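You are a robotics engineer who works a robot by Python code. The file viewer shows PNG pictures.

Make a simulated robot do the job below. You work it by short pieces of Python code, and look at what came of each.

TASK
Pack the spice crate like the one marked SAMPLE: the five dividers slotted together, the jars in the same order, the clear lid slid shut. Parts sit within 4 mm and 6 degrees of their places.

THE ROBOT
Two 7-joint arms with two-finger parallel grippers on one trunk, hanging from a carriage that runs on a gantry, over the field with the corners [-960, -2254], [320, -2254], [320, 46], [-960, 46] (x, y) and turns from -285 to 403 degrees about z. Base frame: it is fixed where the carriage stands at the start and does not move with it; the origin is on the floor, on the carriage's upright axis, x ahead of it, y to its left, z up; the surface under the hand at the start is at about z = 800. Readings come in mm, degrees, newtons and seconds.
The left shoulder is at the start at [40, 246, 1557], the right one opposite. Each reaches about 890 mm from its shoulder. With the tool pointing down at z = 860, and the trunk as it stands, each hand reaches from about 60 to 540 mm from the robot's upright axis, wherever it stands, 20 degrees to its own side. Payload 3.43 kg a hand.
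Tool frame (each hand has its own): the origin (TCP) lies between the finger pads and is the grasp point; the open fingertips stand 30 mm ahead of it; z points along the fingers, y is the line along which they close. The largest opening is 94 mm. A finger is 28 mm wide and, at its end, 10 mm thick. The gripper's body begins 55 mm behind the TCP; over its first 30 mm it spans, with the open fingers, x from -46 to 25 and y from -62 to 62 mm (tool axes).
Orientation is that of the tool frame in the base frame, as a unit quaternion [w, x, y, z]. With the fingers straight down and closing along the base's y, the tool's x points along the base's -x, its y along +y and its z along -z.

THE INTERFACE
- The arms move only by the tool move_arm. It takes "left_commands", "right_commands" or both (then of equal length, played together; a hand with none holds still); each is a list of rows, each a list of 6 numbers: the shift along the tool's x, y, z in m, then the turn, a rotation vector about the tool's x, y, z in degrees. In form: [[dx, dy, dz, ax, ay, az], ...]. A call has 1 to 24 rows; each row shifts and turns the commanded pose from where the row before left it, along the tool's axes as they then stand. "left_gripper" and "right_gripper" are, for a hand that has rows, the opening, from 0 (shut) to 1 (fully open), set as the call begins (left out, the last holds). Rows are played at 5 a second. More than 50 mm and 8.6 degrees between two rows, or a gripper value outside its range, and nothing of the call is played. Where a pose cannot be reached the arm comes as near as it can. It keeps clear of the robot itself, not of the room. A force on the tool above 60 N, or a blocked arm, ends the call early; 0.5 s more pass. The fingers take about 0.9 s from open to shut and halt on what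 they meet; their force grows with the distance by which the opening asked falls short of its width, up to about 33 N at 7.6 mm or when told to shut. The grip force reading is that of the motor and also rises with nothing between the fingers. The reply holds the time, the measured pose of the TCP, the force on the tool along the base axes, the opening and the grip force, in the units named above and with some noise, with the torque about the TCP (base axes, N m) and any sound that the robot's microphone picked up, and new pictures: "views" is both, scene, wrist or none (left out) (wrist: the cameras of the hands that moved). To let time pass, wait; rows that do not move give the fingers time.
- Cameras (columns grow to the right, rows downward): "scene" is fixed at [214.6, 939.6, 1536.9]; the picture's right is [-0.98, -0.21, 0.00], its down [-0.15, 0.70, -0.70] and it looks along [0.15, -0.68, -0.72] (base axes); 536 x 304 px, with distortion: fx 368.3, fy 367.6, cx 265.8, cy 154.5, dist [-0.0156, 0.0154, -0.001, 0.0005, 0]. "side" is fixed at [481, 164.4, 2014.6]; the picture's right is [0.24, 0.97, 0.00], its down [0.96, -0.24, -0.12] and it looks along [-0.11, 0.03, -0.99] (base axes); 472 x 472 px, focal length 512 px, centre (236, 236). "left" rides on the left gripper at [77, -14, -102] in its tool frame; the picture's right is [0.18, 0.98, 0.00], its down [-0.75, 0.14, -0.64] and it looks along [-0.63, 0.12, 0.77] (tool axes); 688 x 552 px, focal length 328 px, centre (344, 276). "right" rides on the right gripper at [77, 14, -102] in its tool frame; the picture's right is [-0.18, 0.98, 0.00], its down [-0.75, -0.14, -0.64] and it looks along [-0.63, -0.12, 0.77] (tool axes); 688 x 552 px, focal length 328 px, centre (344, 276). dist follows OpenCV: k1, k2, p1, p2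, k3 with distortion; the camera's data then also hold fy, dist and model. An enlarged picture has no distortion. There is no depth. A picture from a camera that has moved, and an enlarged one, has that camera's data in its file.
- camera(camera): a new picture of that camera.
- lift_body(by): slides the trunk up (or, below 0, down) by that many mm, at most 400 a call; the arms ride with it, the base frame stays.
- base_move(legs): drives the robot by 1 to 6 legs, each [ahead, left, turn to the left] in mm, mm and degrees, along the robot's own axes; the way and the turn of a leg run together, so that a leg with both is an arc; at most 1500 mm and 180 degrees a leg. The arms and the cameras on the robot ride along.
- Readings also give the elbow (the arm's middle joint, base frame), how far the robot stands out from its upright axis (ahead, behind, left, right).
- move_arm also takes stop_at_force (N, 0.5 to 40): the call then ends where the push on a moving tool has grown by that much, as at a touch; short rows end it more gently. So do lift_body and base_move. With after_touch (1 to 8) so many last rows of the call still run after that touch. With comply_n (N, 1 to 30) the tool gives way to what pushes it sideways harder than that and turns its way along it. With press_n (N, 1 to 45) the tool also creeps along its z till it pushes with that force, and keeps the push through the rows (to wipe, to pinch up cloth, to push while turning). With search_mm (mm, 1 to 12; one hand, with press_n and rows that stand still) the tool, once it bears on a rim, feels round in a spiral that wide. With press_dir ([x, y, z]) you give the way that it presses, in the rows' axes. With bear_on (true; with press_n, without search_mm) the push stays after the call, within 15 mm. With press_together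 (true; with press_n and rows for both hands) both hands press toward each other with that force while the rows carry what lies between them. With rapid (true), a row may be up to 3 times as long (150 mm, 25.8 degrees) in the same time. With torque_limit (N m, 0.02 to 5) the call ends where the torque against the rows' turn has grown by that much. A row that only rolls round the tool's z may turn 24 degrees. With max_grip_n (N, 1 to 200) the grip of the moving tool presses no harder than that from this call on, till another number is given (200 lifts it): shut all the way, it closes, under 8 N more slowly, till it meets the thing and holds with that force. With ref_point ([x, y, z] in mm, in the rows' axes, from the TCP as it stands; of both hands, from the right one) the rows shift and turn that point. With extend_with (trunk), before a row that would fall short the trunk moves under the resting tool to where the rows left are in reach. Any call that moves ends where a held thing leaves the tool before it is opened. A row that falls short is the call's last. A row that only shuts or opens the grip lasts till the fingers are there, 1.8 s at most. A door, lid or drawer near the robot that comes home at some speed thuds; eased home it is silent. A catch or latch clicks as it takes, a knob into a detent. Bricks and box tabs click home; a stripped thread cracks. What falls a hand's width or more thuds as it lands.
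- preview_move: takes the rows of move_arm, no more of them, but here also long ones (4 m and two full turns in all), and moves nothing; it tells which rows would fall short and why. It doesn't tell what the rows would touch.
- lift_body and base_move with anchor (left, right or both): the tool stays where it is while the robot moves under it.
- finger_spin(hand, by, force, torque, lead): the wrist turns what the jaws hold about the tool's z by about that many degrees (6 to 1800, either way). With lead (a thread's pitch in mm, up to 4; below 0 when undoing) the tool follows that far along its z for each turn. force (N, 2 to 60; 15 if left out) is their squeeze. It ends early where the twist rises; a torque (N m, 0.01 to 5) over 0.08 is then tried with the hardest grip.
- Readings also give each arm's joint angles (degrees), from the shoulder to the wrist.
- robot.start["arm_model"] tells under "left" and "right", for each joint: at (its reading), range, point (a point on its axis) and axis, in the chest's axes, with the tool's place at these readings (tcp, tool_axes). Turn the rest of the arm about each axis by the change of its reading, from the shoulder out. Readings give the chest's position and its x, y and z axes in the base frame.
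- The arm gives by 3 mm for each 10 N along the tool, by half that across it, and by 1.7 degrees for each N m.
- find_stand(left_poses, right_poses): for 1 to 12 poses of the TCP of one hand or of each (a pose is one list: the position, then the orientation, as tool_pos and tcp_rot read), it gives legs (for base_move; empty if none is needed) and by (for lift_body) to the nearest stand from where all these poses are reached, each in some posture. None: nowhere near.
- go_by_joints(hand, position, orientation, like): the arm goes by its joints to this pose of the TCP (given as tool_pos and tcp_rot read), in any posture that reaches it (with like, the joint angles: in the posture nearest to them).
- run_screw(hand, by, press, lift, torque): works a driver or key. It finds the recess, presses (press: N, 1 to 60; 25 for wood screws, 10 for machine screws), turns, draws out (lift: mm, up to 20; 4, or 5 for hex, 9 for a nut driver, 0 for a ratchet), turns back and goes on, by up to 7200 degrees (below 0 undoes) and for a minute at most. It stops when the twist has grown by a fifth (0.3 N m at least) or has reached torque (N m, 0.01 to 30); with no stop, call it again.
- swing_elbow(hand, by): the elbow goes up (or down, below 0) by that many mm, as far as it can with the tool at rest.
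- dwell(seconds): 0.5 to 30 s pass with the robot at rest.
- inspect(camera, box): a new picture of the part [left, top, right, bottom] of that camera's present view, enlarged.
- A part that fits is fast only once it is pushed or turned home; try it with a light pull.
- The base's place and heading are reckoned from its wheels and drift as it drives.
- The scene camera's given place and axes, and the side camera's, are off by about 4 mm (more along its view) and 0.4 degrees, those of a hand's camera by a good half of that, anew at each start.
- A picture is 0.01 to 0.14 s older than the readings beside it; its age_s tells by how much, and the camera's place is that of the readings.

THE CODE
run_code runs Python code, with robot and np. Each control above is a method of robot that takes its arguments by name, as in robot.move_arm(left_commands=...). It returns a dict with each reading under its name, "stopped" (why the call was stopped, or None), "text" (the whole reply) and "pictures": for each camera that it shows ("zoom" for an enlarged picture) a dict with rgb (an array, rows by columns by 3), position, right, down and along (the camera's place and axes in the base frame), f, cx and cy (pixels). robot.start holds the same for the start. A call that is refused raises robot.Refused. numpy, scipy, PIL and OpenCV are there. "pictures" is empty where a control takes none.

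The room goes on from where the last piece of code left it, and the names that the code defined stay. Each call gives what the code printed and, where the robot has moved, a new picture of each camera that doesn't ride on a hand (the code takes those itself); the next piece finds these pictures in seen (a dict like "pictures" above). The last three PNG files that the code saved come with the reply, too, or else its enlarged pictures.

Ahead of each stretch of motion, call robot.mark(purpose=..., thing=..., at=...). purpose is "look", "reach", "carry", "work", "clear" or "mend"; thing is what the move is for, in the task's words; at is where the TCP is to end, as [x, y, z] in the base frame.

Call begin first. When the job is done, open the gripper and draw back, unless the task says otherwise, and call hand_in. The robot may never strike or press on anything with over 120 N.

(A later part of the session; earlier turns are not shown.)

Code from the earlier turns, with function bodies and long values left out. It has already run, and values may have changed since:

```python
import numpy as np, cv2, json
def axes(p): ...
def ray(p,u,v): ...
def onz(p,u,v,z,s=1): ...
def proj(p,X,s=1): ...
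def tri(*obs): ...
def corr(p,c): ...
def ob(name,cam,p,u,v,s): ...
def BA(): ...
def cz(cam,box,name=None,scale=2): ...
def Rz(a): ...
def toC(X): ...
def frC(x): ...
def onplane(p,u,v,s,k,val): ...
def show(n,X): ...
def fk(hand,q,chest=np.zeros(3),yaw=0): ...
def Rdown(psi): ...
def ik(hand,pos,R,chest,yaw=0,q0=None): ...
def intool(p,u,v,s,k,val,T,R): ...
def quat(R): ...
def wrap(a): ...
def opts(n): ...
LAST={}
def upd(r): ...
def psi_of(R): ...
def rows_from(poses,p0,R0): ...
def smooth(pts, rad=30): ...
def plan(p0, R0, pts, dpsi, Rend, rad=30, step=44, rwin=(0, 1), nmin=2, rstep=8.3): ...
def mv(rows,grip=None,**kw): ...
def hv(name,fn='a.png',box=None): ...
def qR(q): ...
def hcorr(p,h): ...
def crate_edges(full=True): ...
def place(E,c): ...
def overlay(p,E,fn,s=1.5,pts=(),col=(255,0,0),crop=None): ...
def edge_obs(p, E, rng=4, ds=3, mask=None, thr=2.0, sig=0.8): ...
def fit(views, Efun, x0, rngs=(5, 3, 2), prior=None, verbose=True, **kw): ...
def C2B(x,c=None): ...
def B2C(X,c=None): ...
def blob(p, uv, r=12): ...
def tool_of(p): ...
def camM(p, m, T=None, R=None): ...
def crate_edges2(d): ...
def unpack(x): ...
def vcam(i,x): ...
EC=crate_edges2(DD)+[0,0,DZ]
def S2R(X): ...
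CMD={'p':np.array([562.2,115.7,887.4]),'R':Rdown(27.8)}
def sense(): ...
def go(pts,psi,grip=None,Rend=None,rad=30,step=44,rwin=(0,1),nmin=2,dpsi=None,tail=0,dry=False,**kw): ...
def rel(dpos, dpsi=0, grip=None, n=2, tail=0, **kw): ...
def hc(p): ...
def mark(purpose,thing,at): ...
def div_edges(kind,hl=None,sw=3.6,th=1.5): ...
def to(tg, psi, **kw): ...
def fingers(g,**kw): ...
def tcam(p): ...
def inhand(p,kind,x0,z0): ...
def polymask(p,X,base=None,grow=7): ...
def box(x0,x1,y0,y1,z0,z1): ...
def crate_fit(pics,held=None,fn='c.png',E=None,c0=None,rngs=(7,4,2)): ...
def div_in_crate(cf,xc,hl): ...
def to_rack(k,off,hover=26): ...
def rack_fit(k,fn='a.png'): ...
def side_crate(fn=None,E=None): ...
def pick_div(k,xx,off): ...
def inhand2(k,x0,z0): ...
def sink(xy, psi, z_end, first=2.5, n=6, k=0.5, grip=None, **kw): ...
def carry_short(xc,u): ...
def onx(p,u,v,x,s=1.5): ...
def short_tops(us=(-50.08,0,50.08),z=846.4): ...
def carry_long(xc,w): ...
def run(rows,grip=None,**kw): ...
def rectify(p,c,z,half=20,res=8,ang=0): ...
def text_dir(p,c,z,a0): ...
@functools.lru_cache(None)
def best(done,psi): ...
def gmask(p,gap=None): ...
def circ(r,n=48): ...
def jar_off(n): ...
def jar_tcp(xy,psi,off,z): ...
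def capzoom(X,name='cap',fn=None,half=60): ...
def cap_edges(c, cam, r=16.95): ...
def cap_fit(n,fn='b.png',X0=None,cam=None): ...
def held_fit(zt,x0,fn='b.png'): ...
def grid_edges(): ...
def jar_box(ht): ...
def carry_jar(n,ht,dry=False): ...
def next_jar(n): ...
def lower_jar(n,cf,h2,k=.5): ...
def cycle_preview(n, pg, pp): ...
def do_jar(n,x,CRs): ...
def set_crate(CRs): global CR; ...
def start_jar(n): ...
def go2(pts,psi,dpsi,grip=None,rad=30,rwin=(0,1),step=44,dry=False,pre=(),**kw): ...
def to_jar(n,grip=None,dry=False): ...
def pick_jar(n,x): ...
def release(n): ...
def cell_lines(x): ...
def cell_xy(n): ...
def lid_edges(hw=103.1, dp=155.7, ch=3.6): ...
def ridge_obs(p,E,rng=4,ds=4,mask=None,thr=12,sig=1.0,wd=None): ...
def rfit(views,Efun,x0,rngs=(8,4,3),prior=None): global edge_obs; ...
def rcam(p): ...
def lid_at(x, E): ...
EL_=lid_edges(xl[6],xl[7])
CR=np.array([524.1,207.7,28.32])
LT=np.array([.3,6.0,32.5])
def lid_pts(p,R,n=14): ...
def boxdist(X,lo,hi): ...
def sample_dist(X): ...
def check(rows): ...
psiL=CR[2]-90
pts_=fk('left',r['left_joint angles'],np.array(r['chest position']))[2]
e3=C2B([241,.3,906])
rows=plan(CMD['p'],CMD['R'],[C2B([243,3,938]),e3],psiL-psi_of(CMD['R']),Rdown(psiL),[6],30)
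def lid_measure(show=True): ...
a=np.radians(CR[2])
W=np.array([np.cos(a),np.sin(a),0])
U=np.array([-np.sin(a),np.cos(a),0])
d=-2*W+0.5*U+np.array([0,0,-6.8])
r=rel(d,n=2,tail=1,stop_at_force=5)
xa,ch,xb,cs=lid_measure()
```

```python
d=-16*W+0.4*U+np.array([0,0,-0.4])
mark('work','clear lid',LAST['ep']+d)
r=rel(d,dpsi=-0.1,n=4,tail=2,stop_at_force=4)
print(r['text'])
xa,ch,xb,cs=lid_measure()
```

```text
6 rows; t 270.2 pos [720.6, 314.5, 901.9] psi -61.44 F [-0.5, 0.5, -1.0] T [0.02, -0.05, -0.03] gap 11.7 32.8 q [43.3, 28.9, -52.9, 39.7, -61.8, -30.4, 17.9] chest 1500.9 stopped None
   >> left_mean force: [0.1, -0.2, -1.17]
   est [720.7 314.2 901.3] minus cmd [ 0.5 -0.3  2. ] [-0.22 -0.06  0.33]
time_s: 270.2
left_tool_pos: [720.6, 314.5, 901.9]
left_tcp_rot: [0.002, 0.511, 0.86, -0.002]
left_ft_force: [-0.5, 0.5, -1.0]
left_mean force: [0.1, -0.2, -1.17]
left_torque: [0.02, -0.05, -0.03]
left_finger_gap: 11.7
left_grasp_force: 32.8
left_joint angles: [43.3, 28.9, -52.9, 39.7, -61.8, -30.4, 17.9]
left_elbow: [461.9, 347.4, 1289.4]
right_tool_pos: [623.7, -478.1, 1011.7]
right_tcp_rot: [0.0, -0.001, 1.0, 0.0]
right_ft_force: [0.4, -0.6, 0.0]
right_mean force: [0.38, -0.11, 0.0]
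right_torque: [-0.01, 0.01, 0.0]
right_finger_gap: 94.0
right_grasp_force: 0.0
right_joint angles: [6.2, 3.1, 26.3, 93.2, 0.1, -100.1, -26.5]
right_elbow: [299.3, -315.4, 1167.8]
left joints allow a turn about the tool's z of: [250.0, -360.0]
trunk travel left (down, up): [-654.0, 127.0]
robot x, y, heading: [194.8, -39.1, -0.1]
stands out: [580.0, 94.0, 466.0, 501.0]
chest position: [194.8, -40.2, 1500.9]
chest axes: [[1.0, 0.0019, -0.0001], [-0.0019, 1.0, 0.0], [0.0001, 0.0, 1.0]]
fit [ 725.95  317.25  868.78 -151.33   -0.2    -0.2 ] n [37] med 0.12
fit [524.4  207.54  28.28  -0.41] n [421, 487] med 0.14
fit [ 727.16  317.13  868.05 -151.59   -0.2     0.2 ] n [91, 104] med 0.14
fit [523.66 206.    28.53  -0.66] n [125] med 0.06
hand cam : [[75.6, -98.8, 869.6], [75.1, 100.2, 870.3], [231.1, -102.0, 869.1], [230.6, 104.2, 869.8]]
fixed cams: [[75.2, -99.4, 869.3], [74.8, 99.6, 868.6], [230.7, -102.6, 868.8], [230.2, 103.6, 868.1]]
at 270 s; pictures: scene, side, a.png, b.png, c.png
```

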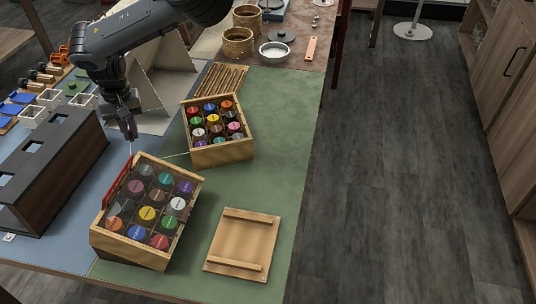

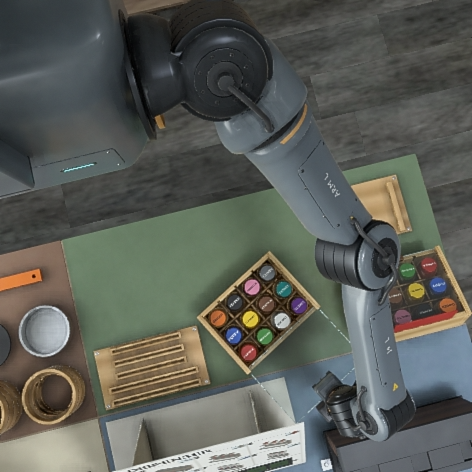

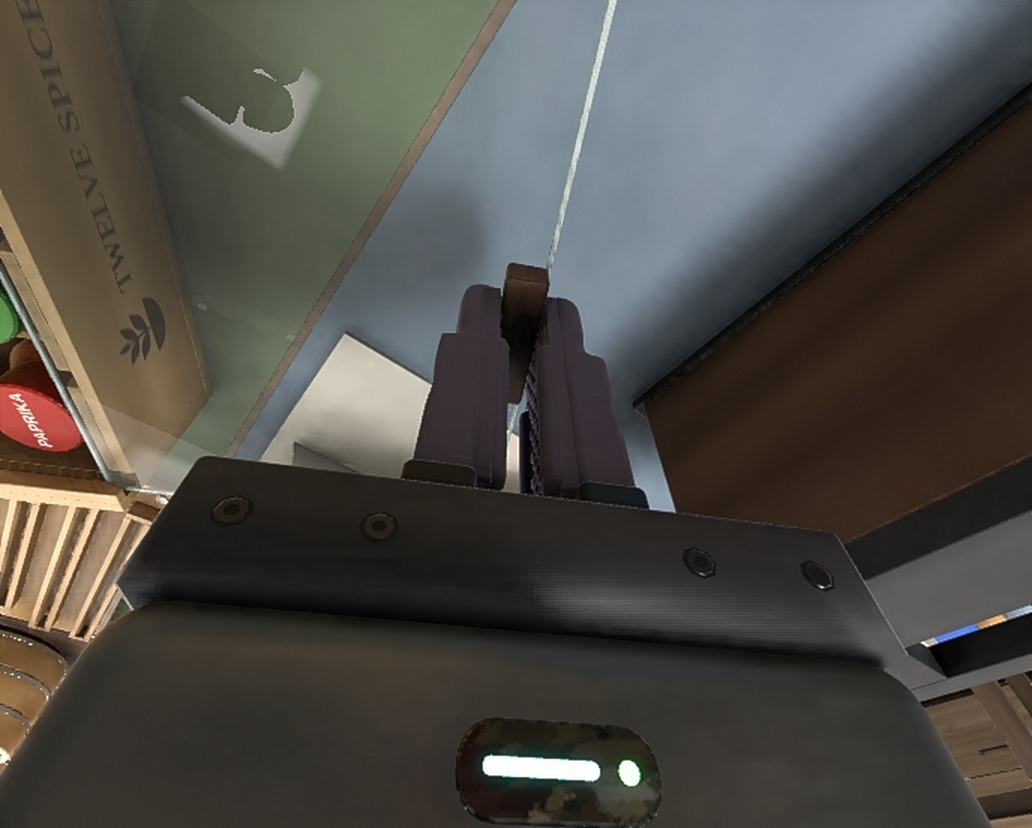

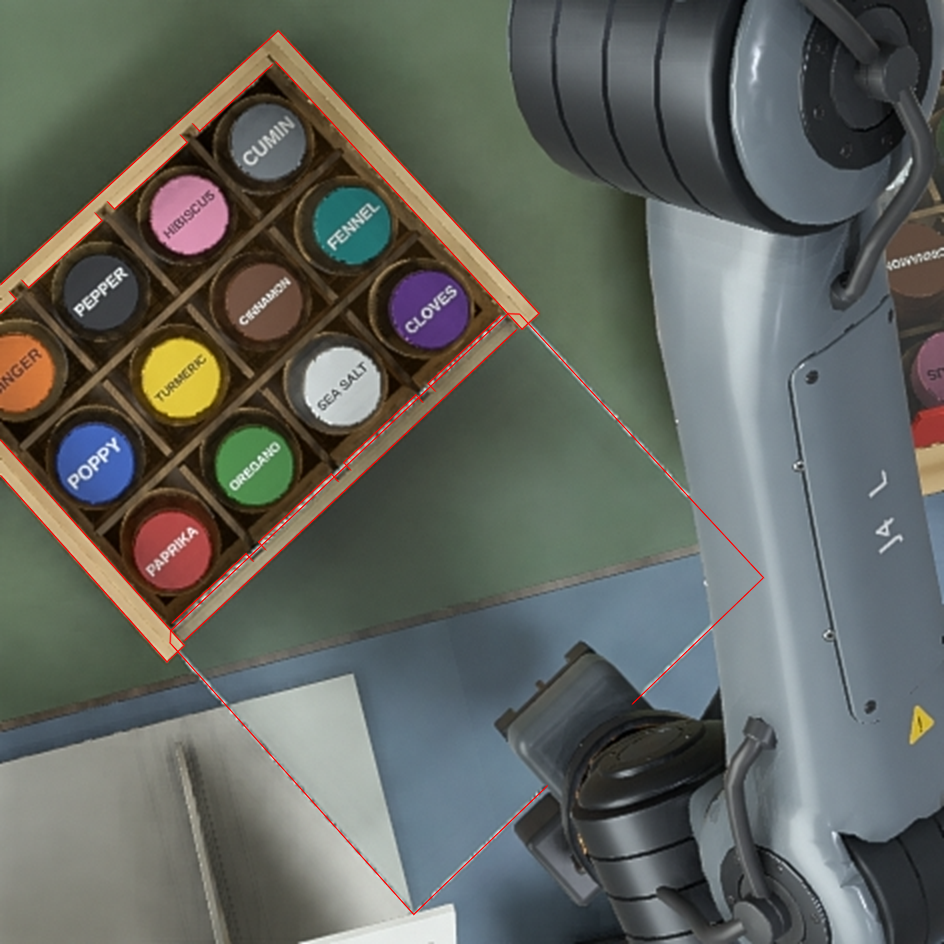

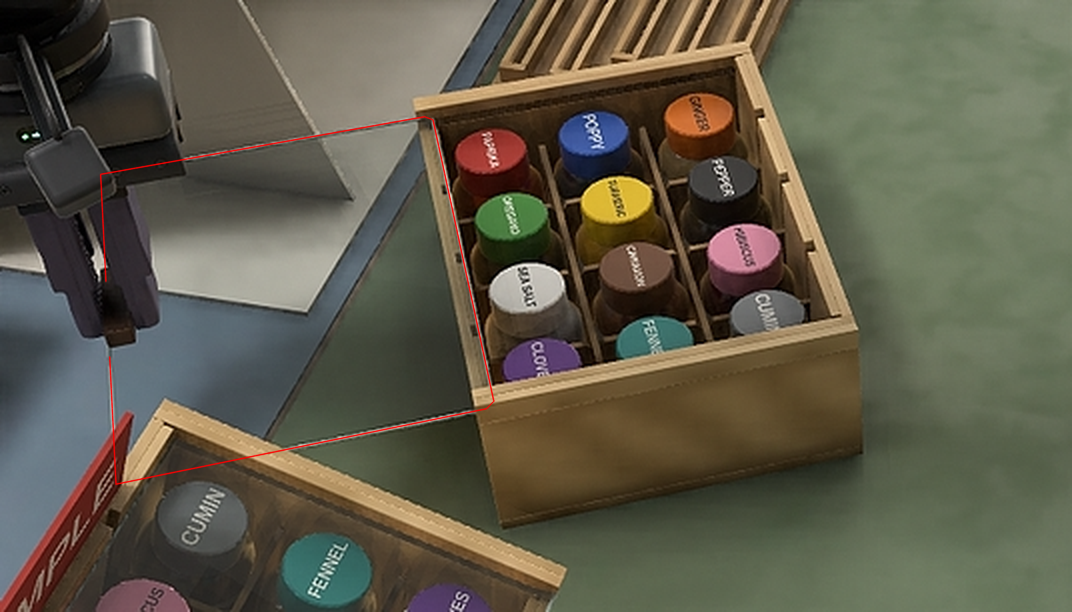

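```python
p0=CMD['p'].copy();R0=CMD['R'].copy()
offs=[-2*W+[0,0,-1.2],-6*W-0.2*U+[0,0,-1.8],-15*W-0.3*U+[0,0,-1.9],-30*W-0.3*U+[0,0,-1.9],-45*W-0.3*U+[0,0,-1.9]]
poses=[(p0+o,Rz(-0.1)@R0) for o in offs]
mark('work','clear lid',LAST['ep']+offs[-1])
r=run(rows_from(poses,p0,R0)+[[0]*6]*2,stop_at_force=4)
print(r['left_torque'])
xa,ch,xb,cs=lid_measure()
```

```text
7 rows; t 272.7 pos [679.1, 292.5, 898.7] psi -61.75 F [0.5, 0.0, 0.8] T [-0.24, -0.01, 0.07] gap 11.7 33.1 q [36.1, 34.0, -51.5, 56.2, -64.1, -34.1, 27.1] chest 1501.0 stopped None
   >> left_mean force: [0.96, -1.16, -0.25]
   est [680.  292.3 899. ] minus cmd [-0.8 -0.5  1.4] [-0.1   0.19  0.03]
[-0.24, -0.01, 0.07]
fit [ 685.24  295.38  866.56 -151.53   -0.54   -0.24] n [34] med 0.12
fit [524.35 207.53  28.27  -0.44] n [423, 487] med 0.12
fit [ 685.49  295.11  866.43 -151.71   -0.27    0.  ] n [89, 97] med 0.11
fit [524.18 206.69  28.45  -1.04] n [182] med 0.07
hand cam : [[28.4, -98.3, 868.6], [28.3, 100.7, 869.5], [183.9, -101.8, 867.2], [183.8, 104.4, 868.0]]
fixed cams: [[27.9, -98.7, 867.6], [27.9, 100.3, 867.6], [183.4, -102.3, 866.9], [183.4, 103.9, 866.9]]
at 273 s; pictures: scene, side, a.png, b.png, c.png
```

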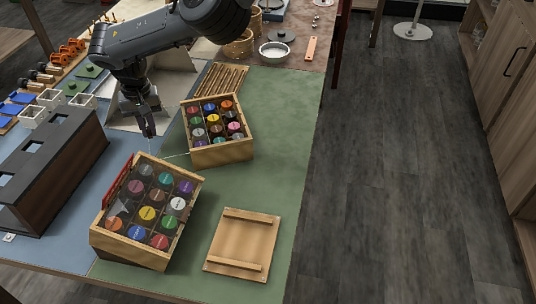

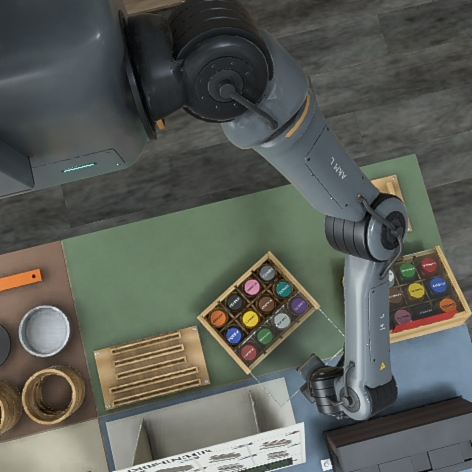

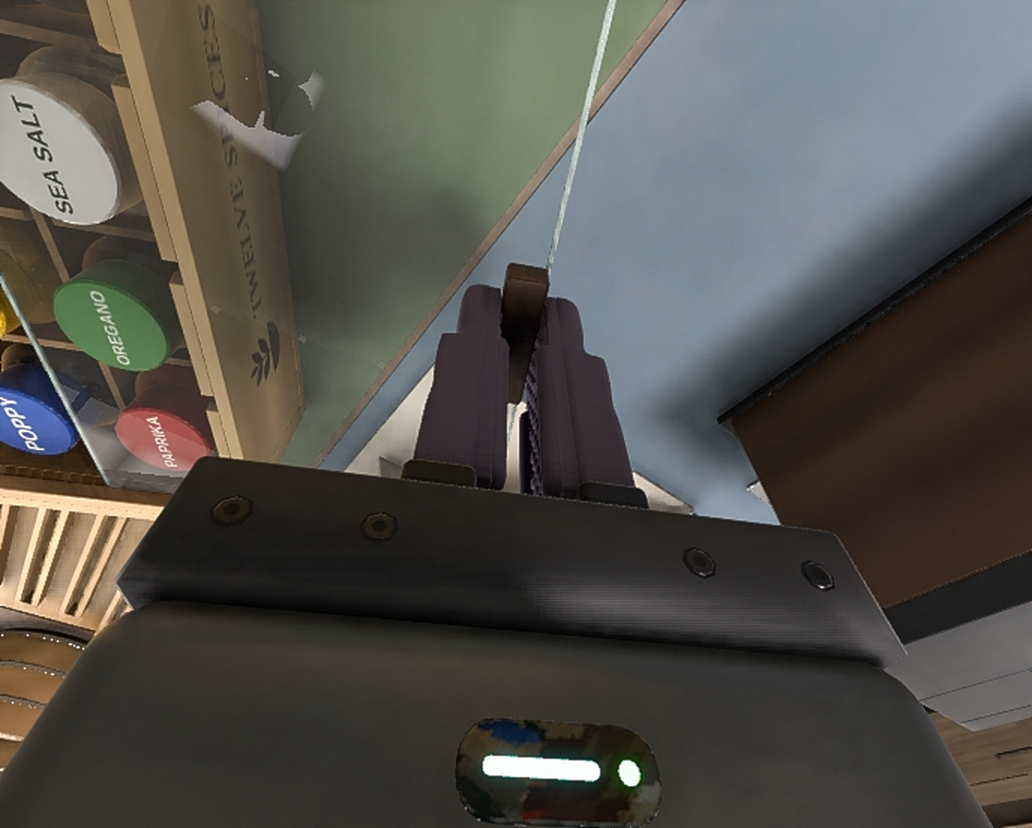

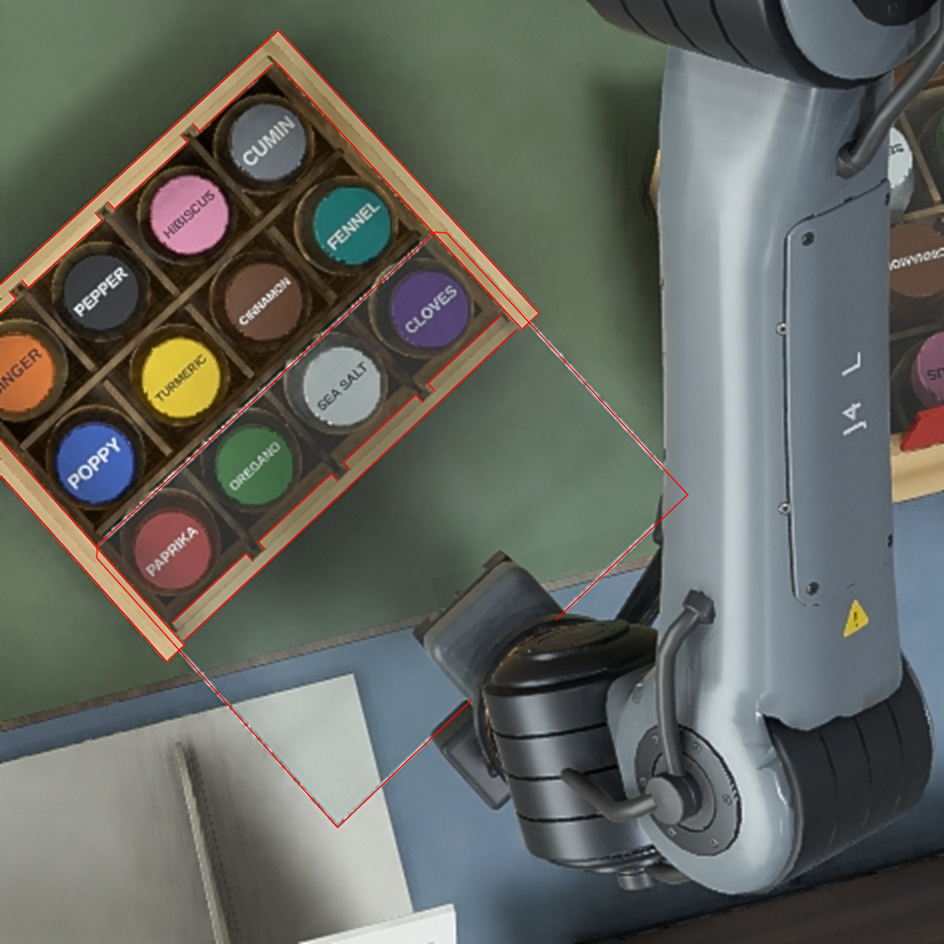

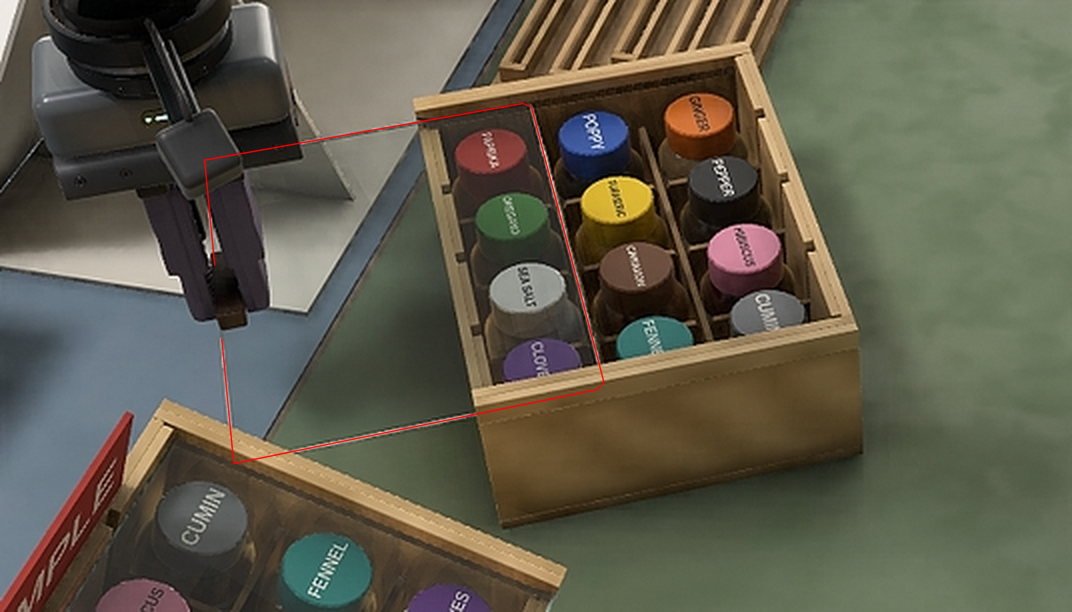

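```python
p0=CMD['p'].copy();R0=CMD['R'].copy()
offs=[-8*W-0.6*U+[0,0,0.2]]+[-s*W-(0.7+0.004*s)*U+[0,0,0.3] for s in (25,42,59,76,92)]
poses=[(p0+o,R0) for o in offs]
mark('work','clear lid',LAST['ep']+offs[-1])
r=run(rows_from(poses,p0,R0)+[[0]*6]*2,stop_at_force=4.5)
print(r['left_torque'],B2C(LAST['ep']))
xa,ch,xb,cs=lid_measure()
```

```text
8 rows; t 275.3 pos [643.0, 271.7, 900.1] psi -61.75 F [0.6, -1.5, 0.1] T [0.0, 0.0, 0.15] gap 11.7 33.5 q [30.7, 37.1, -50.8, 67.4, -65.1, -36.9, 33.7] chest 1500.9 stopped stopped in row 4 (left hand): the force on the tool changed by as much as was asked; the commanded pose now lies on the row's line, as far along as the tool got
   >> stopped in row 4 (left hand): the force on the tool changed by as much as was asked; the commanded pose now lies on the row's line, as far along as the tool got
   est [643.7 272.  900.5] minus cmd [-0.5 -0.1  2.3] [-0.11  0.06  0.01]
[0.0, 0.0, 0.15] [135.74  -0.12 900.49]
fit [ 648.91  275.04  868.02 -151.52   -0.51   -0.24] n [34] med 0.11
fit [524.31 207.56  28.28  -0.44] n [424, 487] med 0.11
fit [ 649.17  275.7   865.1  -151.66   -0.99   -0.63] n [91, 80] med 0.11
fit [524.4  205.79  28.35  -0.11] n [187] med 0.13
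hand cam : [[-12.8, -98.0, 869.1], [-13.2, 101.0, 869.9], [142.7, -101.3, 867.7], [142.2, 104.9, 868.6]]
fixed cams: [[-13.2, -98.8, 867.1], [-13.3, 100.2, 869.3], [142.3, -102.2, 864.4], [142.2, 103.9, 866.7]]
at 275 s; pictures: scene, side, a.png, b.png, c.png
```

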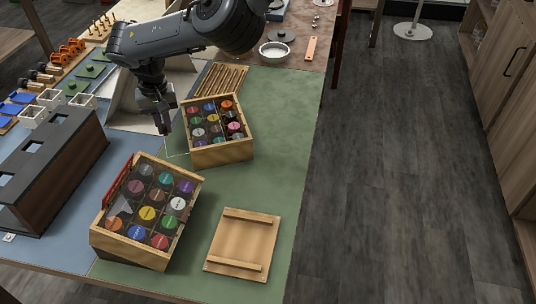

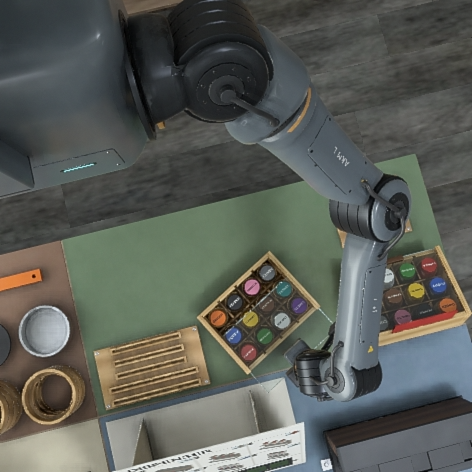

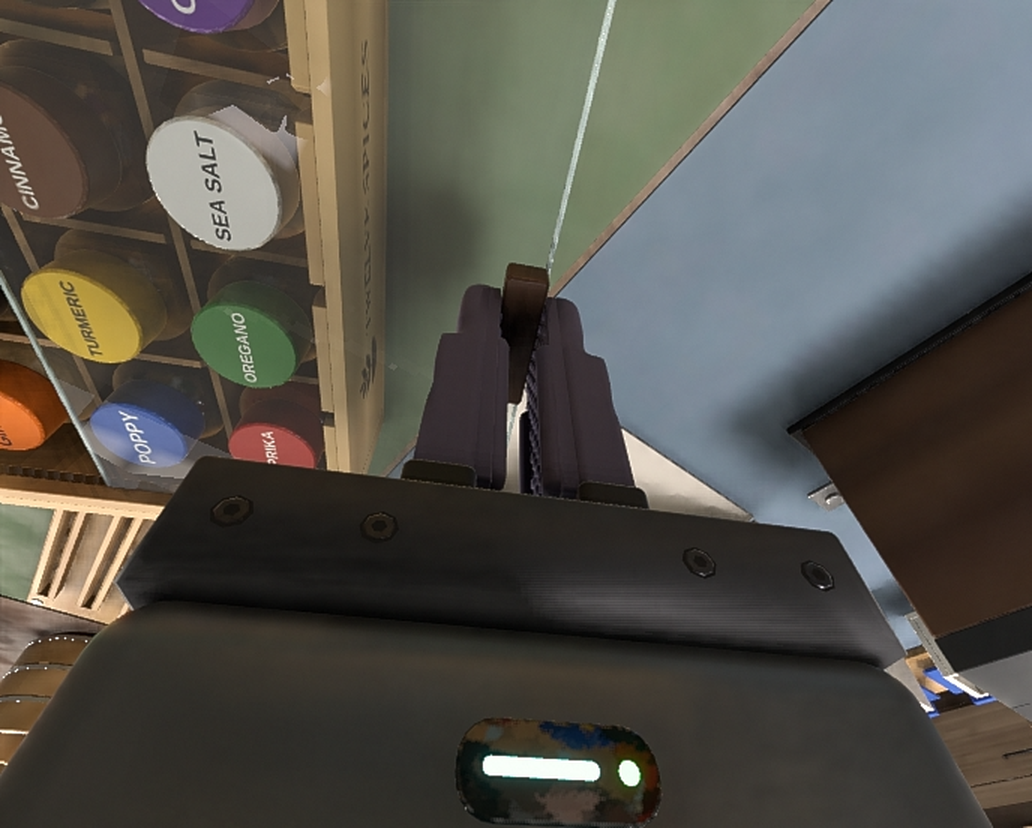

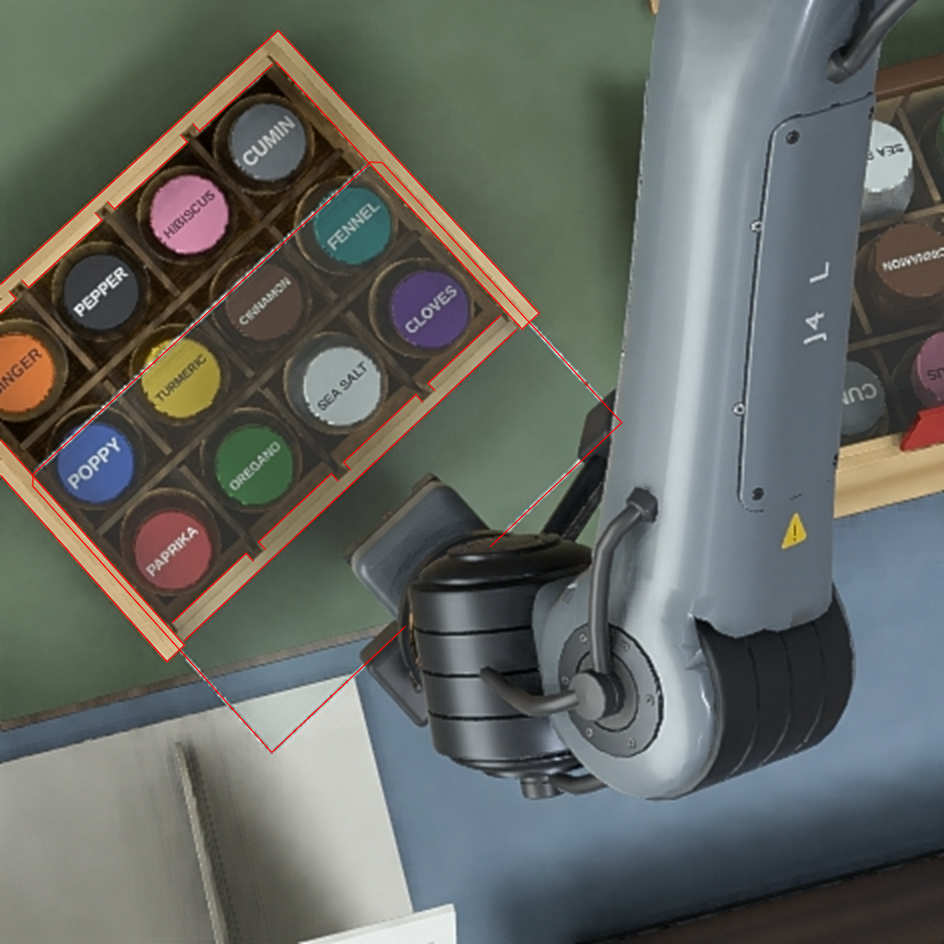

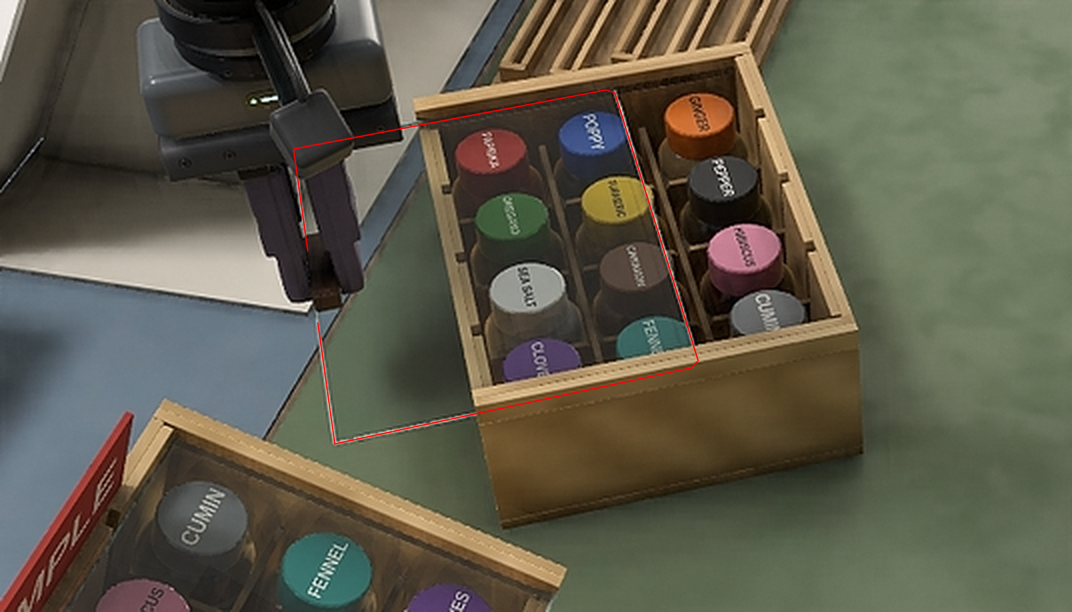

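```python
p0=CMD['p'].copy();R0=CMD['R'].copy()
offs=[-4*W-1.0*U+[0,0,-0.2]]+[-s*W-(1.2+0.004*s)*U+[0,0,-0.4] for s in (16,28,40,52)]
poses=[(p0+o,R0) for o in offs]
mark('work','clear lid',LAST['ep']+offs[-1])
r=run(rows_from(poses,p0,R0)+[[0]*6]*2,stop_at_force=6)
print(r['left_torque'],B2C(LAST['ep']))
xa,ch,xb,cs=lid_measure()
```

```text
7 rows; t 278.0 pos [600.0, 248.1, 900.6] psi -61.85 F [1.5, 0.7, 2.4] T [-0.14, -0.16, 0.07] gap 11.7 32.7 q [24.9, 39.7, -50.7, 78.7, -65.4, -40.4, 40.5] chest 1501.0 stopped None
   >> left_mean force: [1.07, 0.46, 3.12]
   est [599.9 248.1 900.1] minus cmd [0.9 2.  2. ] [ 0.1  -0.15 -0.05]
[-0.14, -0.16, 0.07] [ 85.86  -0.36 900.12]
fit [ 605.28  251.29  867.67 -151.59   -0.17   -0.2 ] n [35] med 0.08
fit [524.24 207.53  28.25  -0.41] n [384, 418] med 0.13
fit [ 603.68  253.68  869.89 -151.9    -0.25   -3.29] n [96, 80] med 0.14
fit [524.61 207.83  28.34  -0.55] n [132] med 0.15
hand cam : [[-63.7, -99.7, 868.3], [-64.0, 99.3, 869.0], [91.8, -103.1, 867.9], [91.5, 103.1, 868.6]]
fixed cams: [[-64.0, -95.9, 865.3], [-63.4, 102.8, 876.7], [91.5, -99.9, 864.4], [92.1, 106.0, 876.2]]
at 278 s; pictures: scene, side, a.png, b.png, c.png
```

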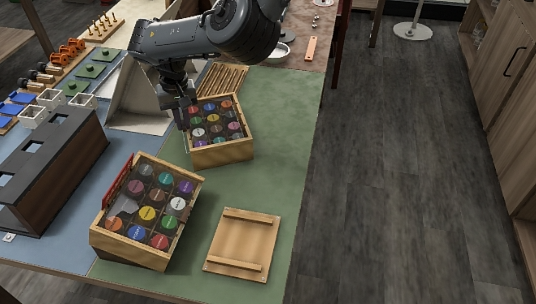

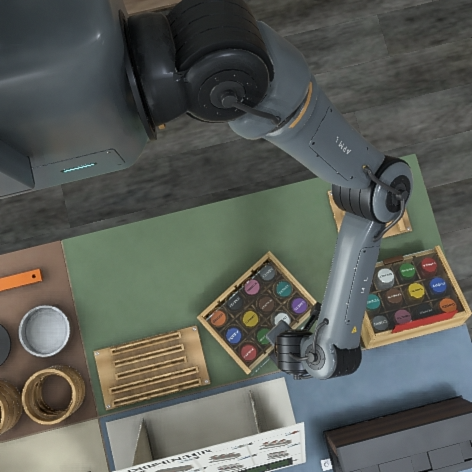

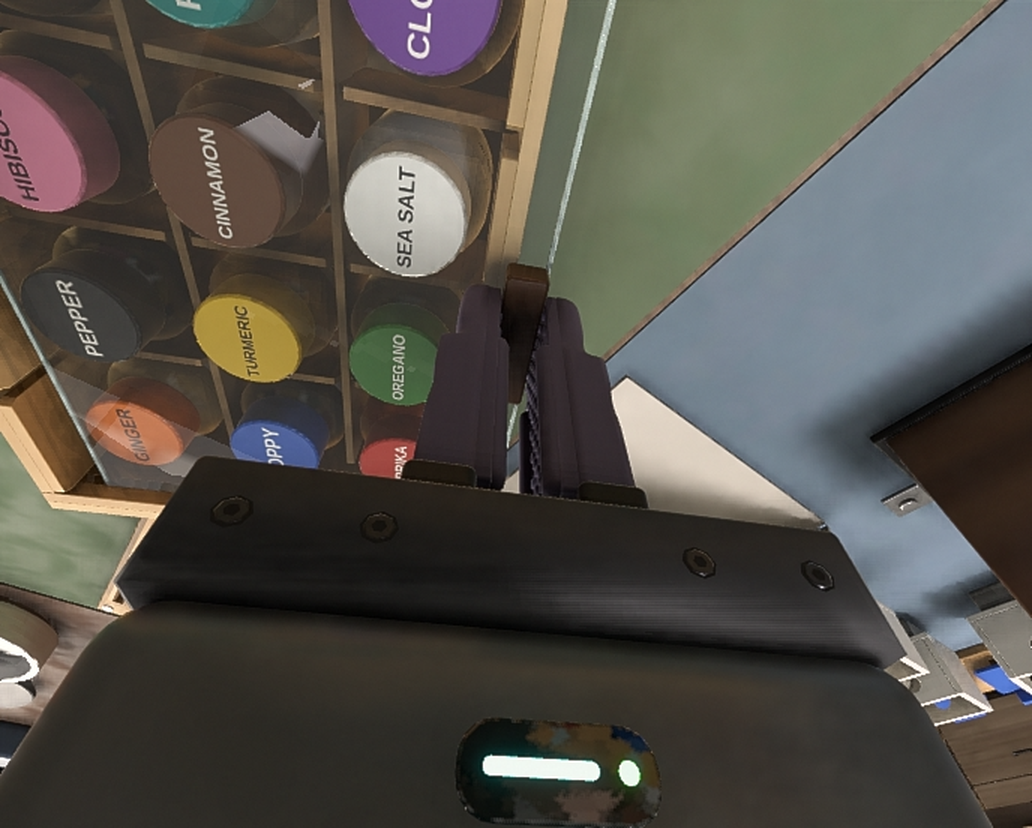

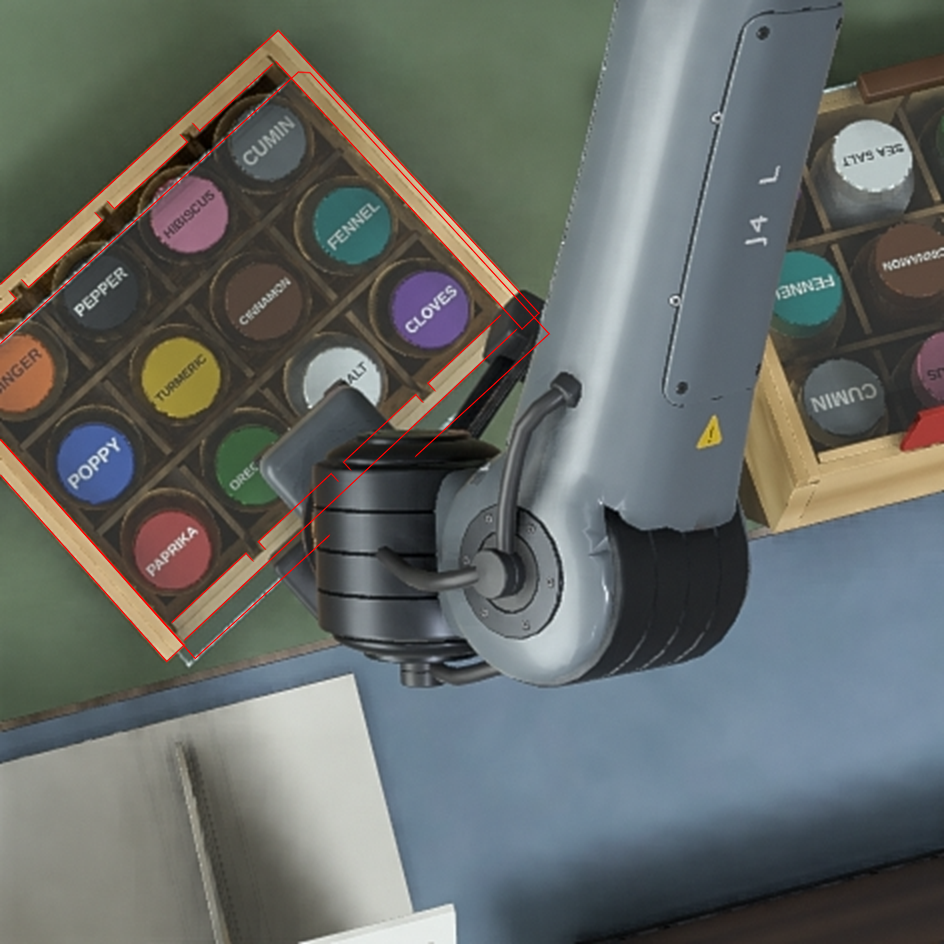

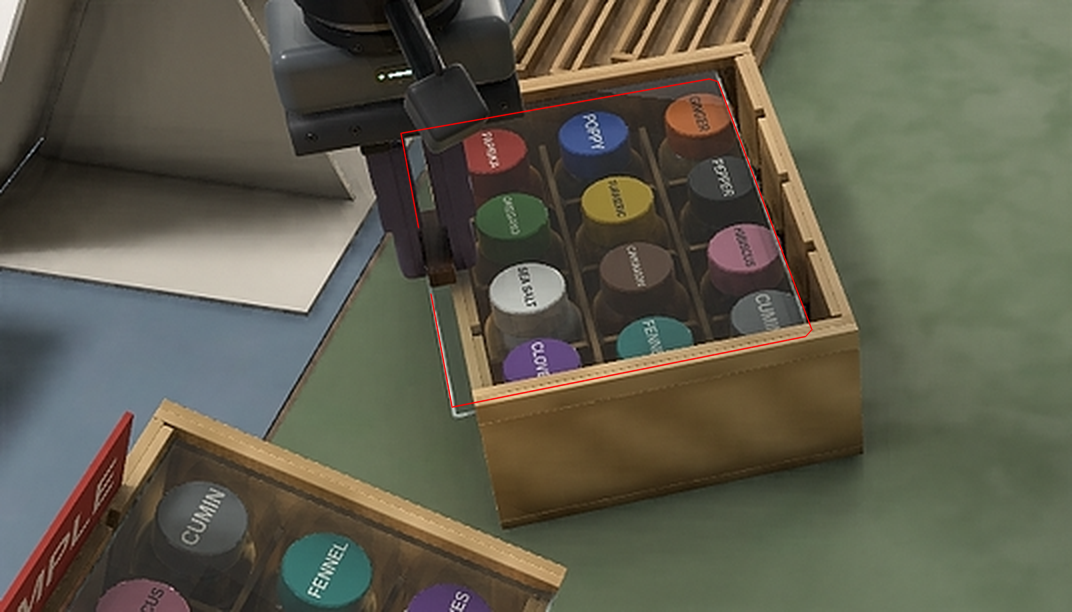

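```python
p0=CMD['p'].copy();R0=CMD['R'].copy()
offs=[-3*W+[0,0,0.4]]+[-s*W+[0,0,0.5] for s in (6,7.5,8.5,9.3,10,10.7,11.4,12.1,12.8)]
poses=[(p0+o,R0) for o in offs]
mark('work','clear lid',LAST['ep']-10*W)
r=run(rows_from(poses,p0,R0),stop_at_force=5)
print(r['text'])
print(B2C(LAST['ep']))
xa,ch,xb,cs=lid_measure()
```

```text
10 rows; t 279.7 pos [592.5, 243.1, 899.7] psi -61.85 F [-0.8, 0.1, 3.6] T [0.14, 0.0, 0.01] gap 11.7 33.0 q [24.1, 40.0, -50.8, 80.2, -65.5, -40.9, 41.4] chest 1501.0 stopped stopped in row 6 (left hand): the force on the tool changed by as much as was asked; the commanded pose now lies on the row's line, as far along as the tool got
   >> stopped in row 6 (left hand): the force on the tool changed by as much as was asked; the commanded pose now lies on the row's line, as far along as the tool got
   est [592.7 243.2 900.4] minus cmd [0.2 0.3 1.4] [ 0.03 -0.07 -0.13]
time_s: 279.7
left_tool_pos: [592.5, 243.1, 899.7]
left_tcp_rot: [0.001, 0.514, 0.858, 0.0]
left_ft_force: [-0.8, 0.1, 3.6]
left_torque: [0.14, 0.0, 0.01]
left_finger_gap: 11.7
left_grasp_force: 33.0
left_joint angles: [24.1, 40.0, -50.8, 80.2, -65.5, -40.9, 41.4]
left_elbow: [366.0, 405.6, 1259.2]
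right_tool_pos: [623.8, -478.0, 1011.7]
right_tcp_rot: [0.0, -0.001, 1.0, 0.0]
right_ft_force: [-0.8, -0.3, -0.1]
right_torque: [-0.01, -0.02, 0.01]
right_finger_gap: 94.0
right_grasp_force: 0.0
right_joint angles: [6.2, 3.1, 26.3, 93.2, 0.1, -100.1, -26.5]
right_elbow: [299.3, -315.4, 1167.8]
left joints allow a turn about the tool's z of: [250.0, -300.0]
trunk travel left (down, up): [-654.0, 127.0]
robot x, y, heading: [194.7, -39.1, -0.1]
stands out: [479.0, 94.0, 529.0, 501.0]
chest position: [194.9, -40.1, 1501.0]
chest axes: [[1.0, 0.0019, 0.0], [-0.0019, 1.0, 0.0001], [0.0, -0.0001, 1.0]]
stopped in row 6 (left hand): the force on the tool changed by as much as was asked; the commanded pose now lies on the row's line, as far along as the tool got
[ 77.21  -1.26 900.36]
fit [ 598.05  246.34  867.89 -151.82   -0.01   -0.28] n [35] med 0.11
fit [524.24 207.53  28.28  -0.4 ] n [358, 411] med 0.14
fit [ 595.65  249.48  867.99 -151.93   -0.29   -4.35] n [67, 42] med 0.09
fit [525.75 208.18  28.11   0.5 ] n [125] med 0.2
hand cam : [[-73.6, -100.1, 866.9], [-73.9, 98.9, 867.9], [81.9, -103.5, 866.9], [81.6, 102.7, 867.9]]
fixed cams: [[-73.1, -95.5, 861.6], [-72.3, 102.9, 876.7], [82.3, -99.7, 860.6], [83.2, 105.9, 876.2]]
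at 280 s; pictures: scene, side, a.png, b.png, c.png
```

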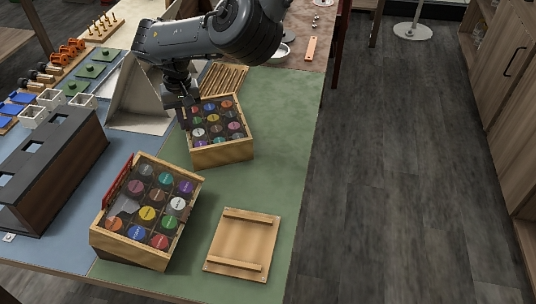

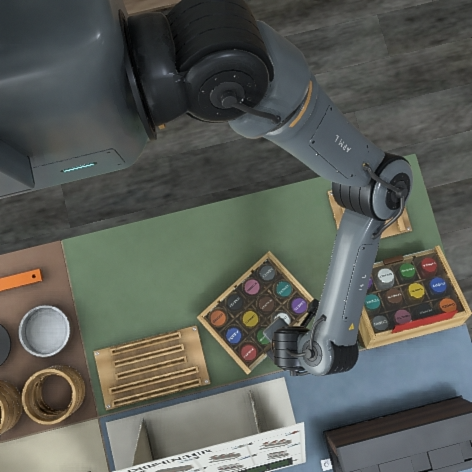

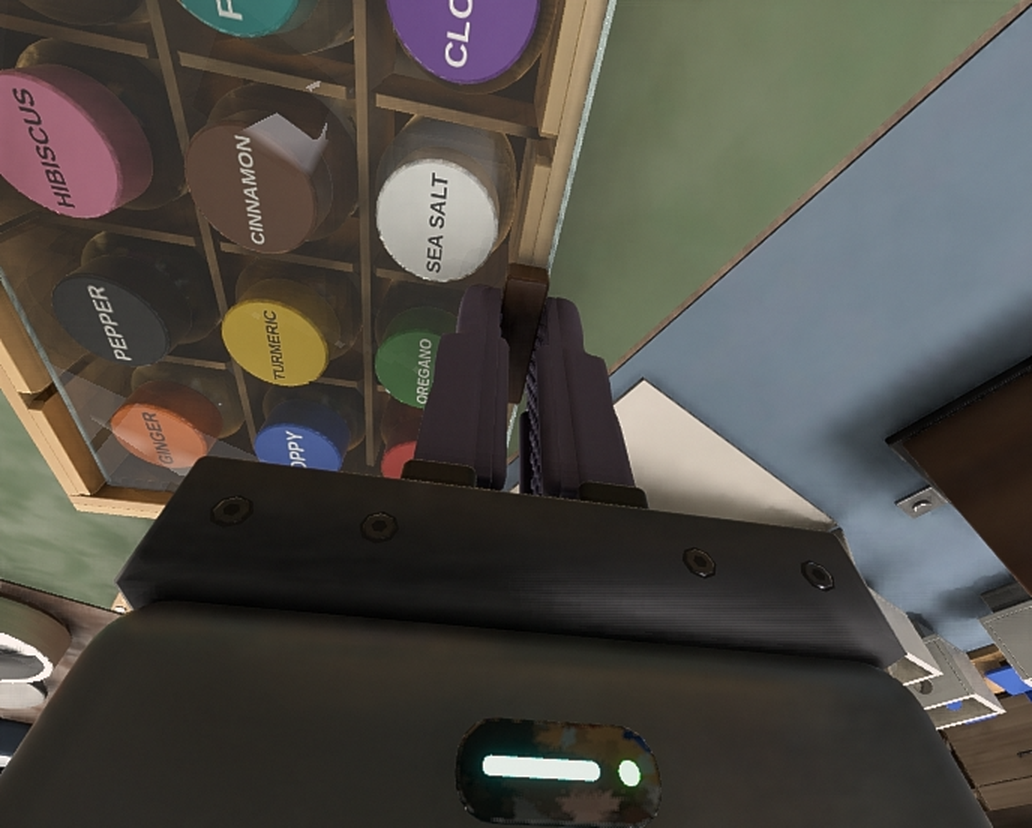

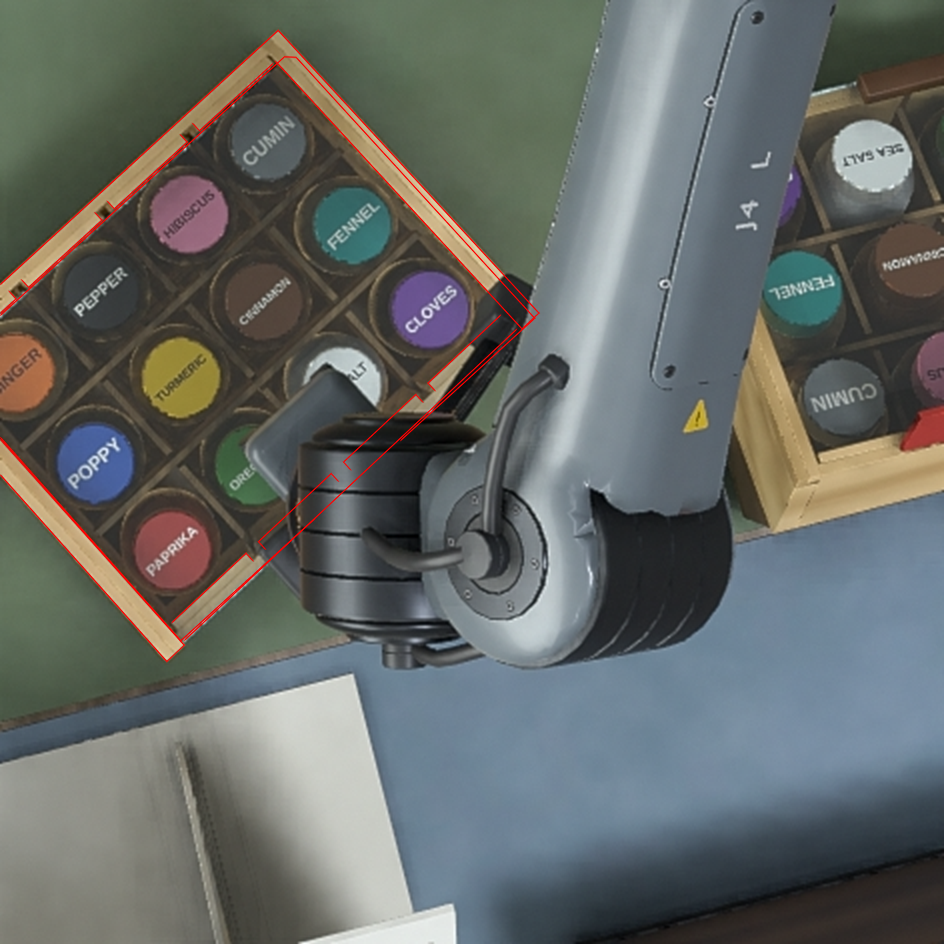

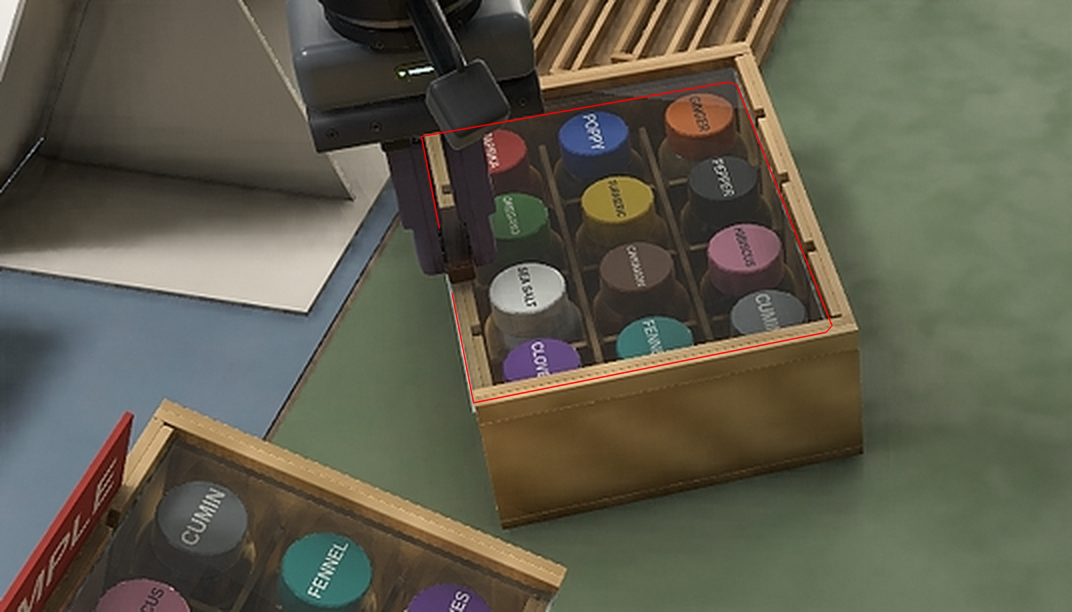

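```python
z1=cz('scene',[180,120,225,165],'a.png')
z2=cz('side',[228,350,268,385],'b.png')
p=hv('L4','c.png',[0,150,200,370])
```

```text
at 280 s; pictures: a.png, b.png, c.png
```

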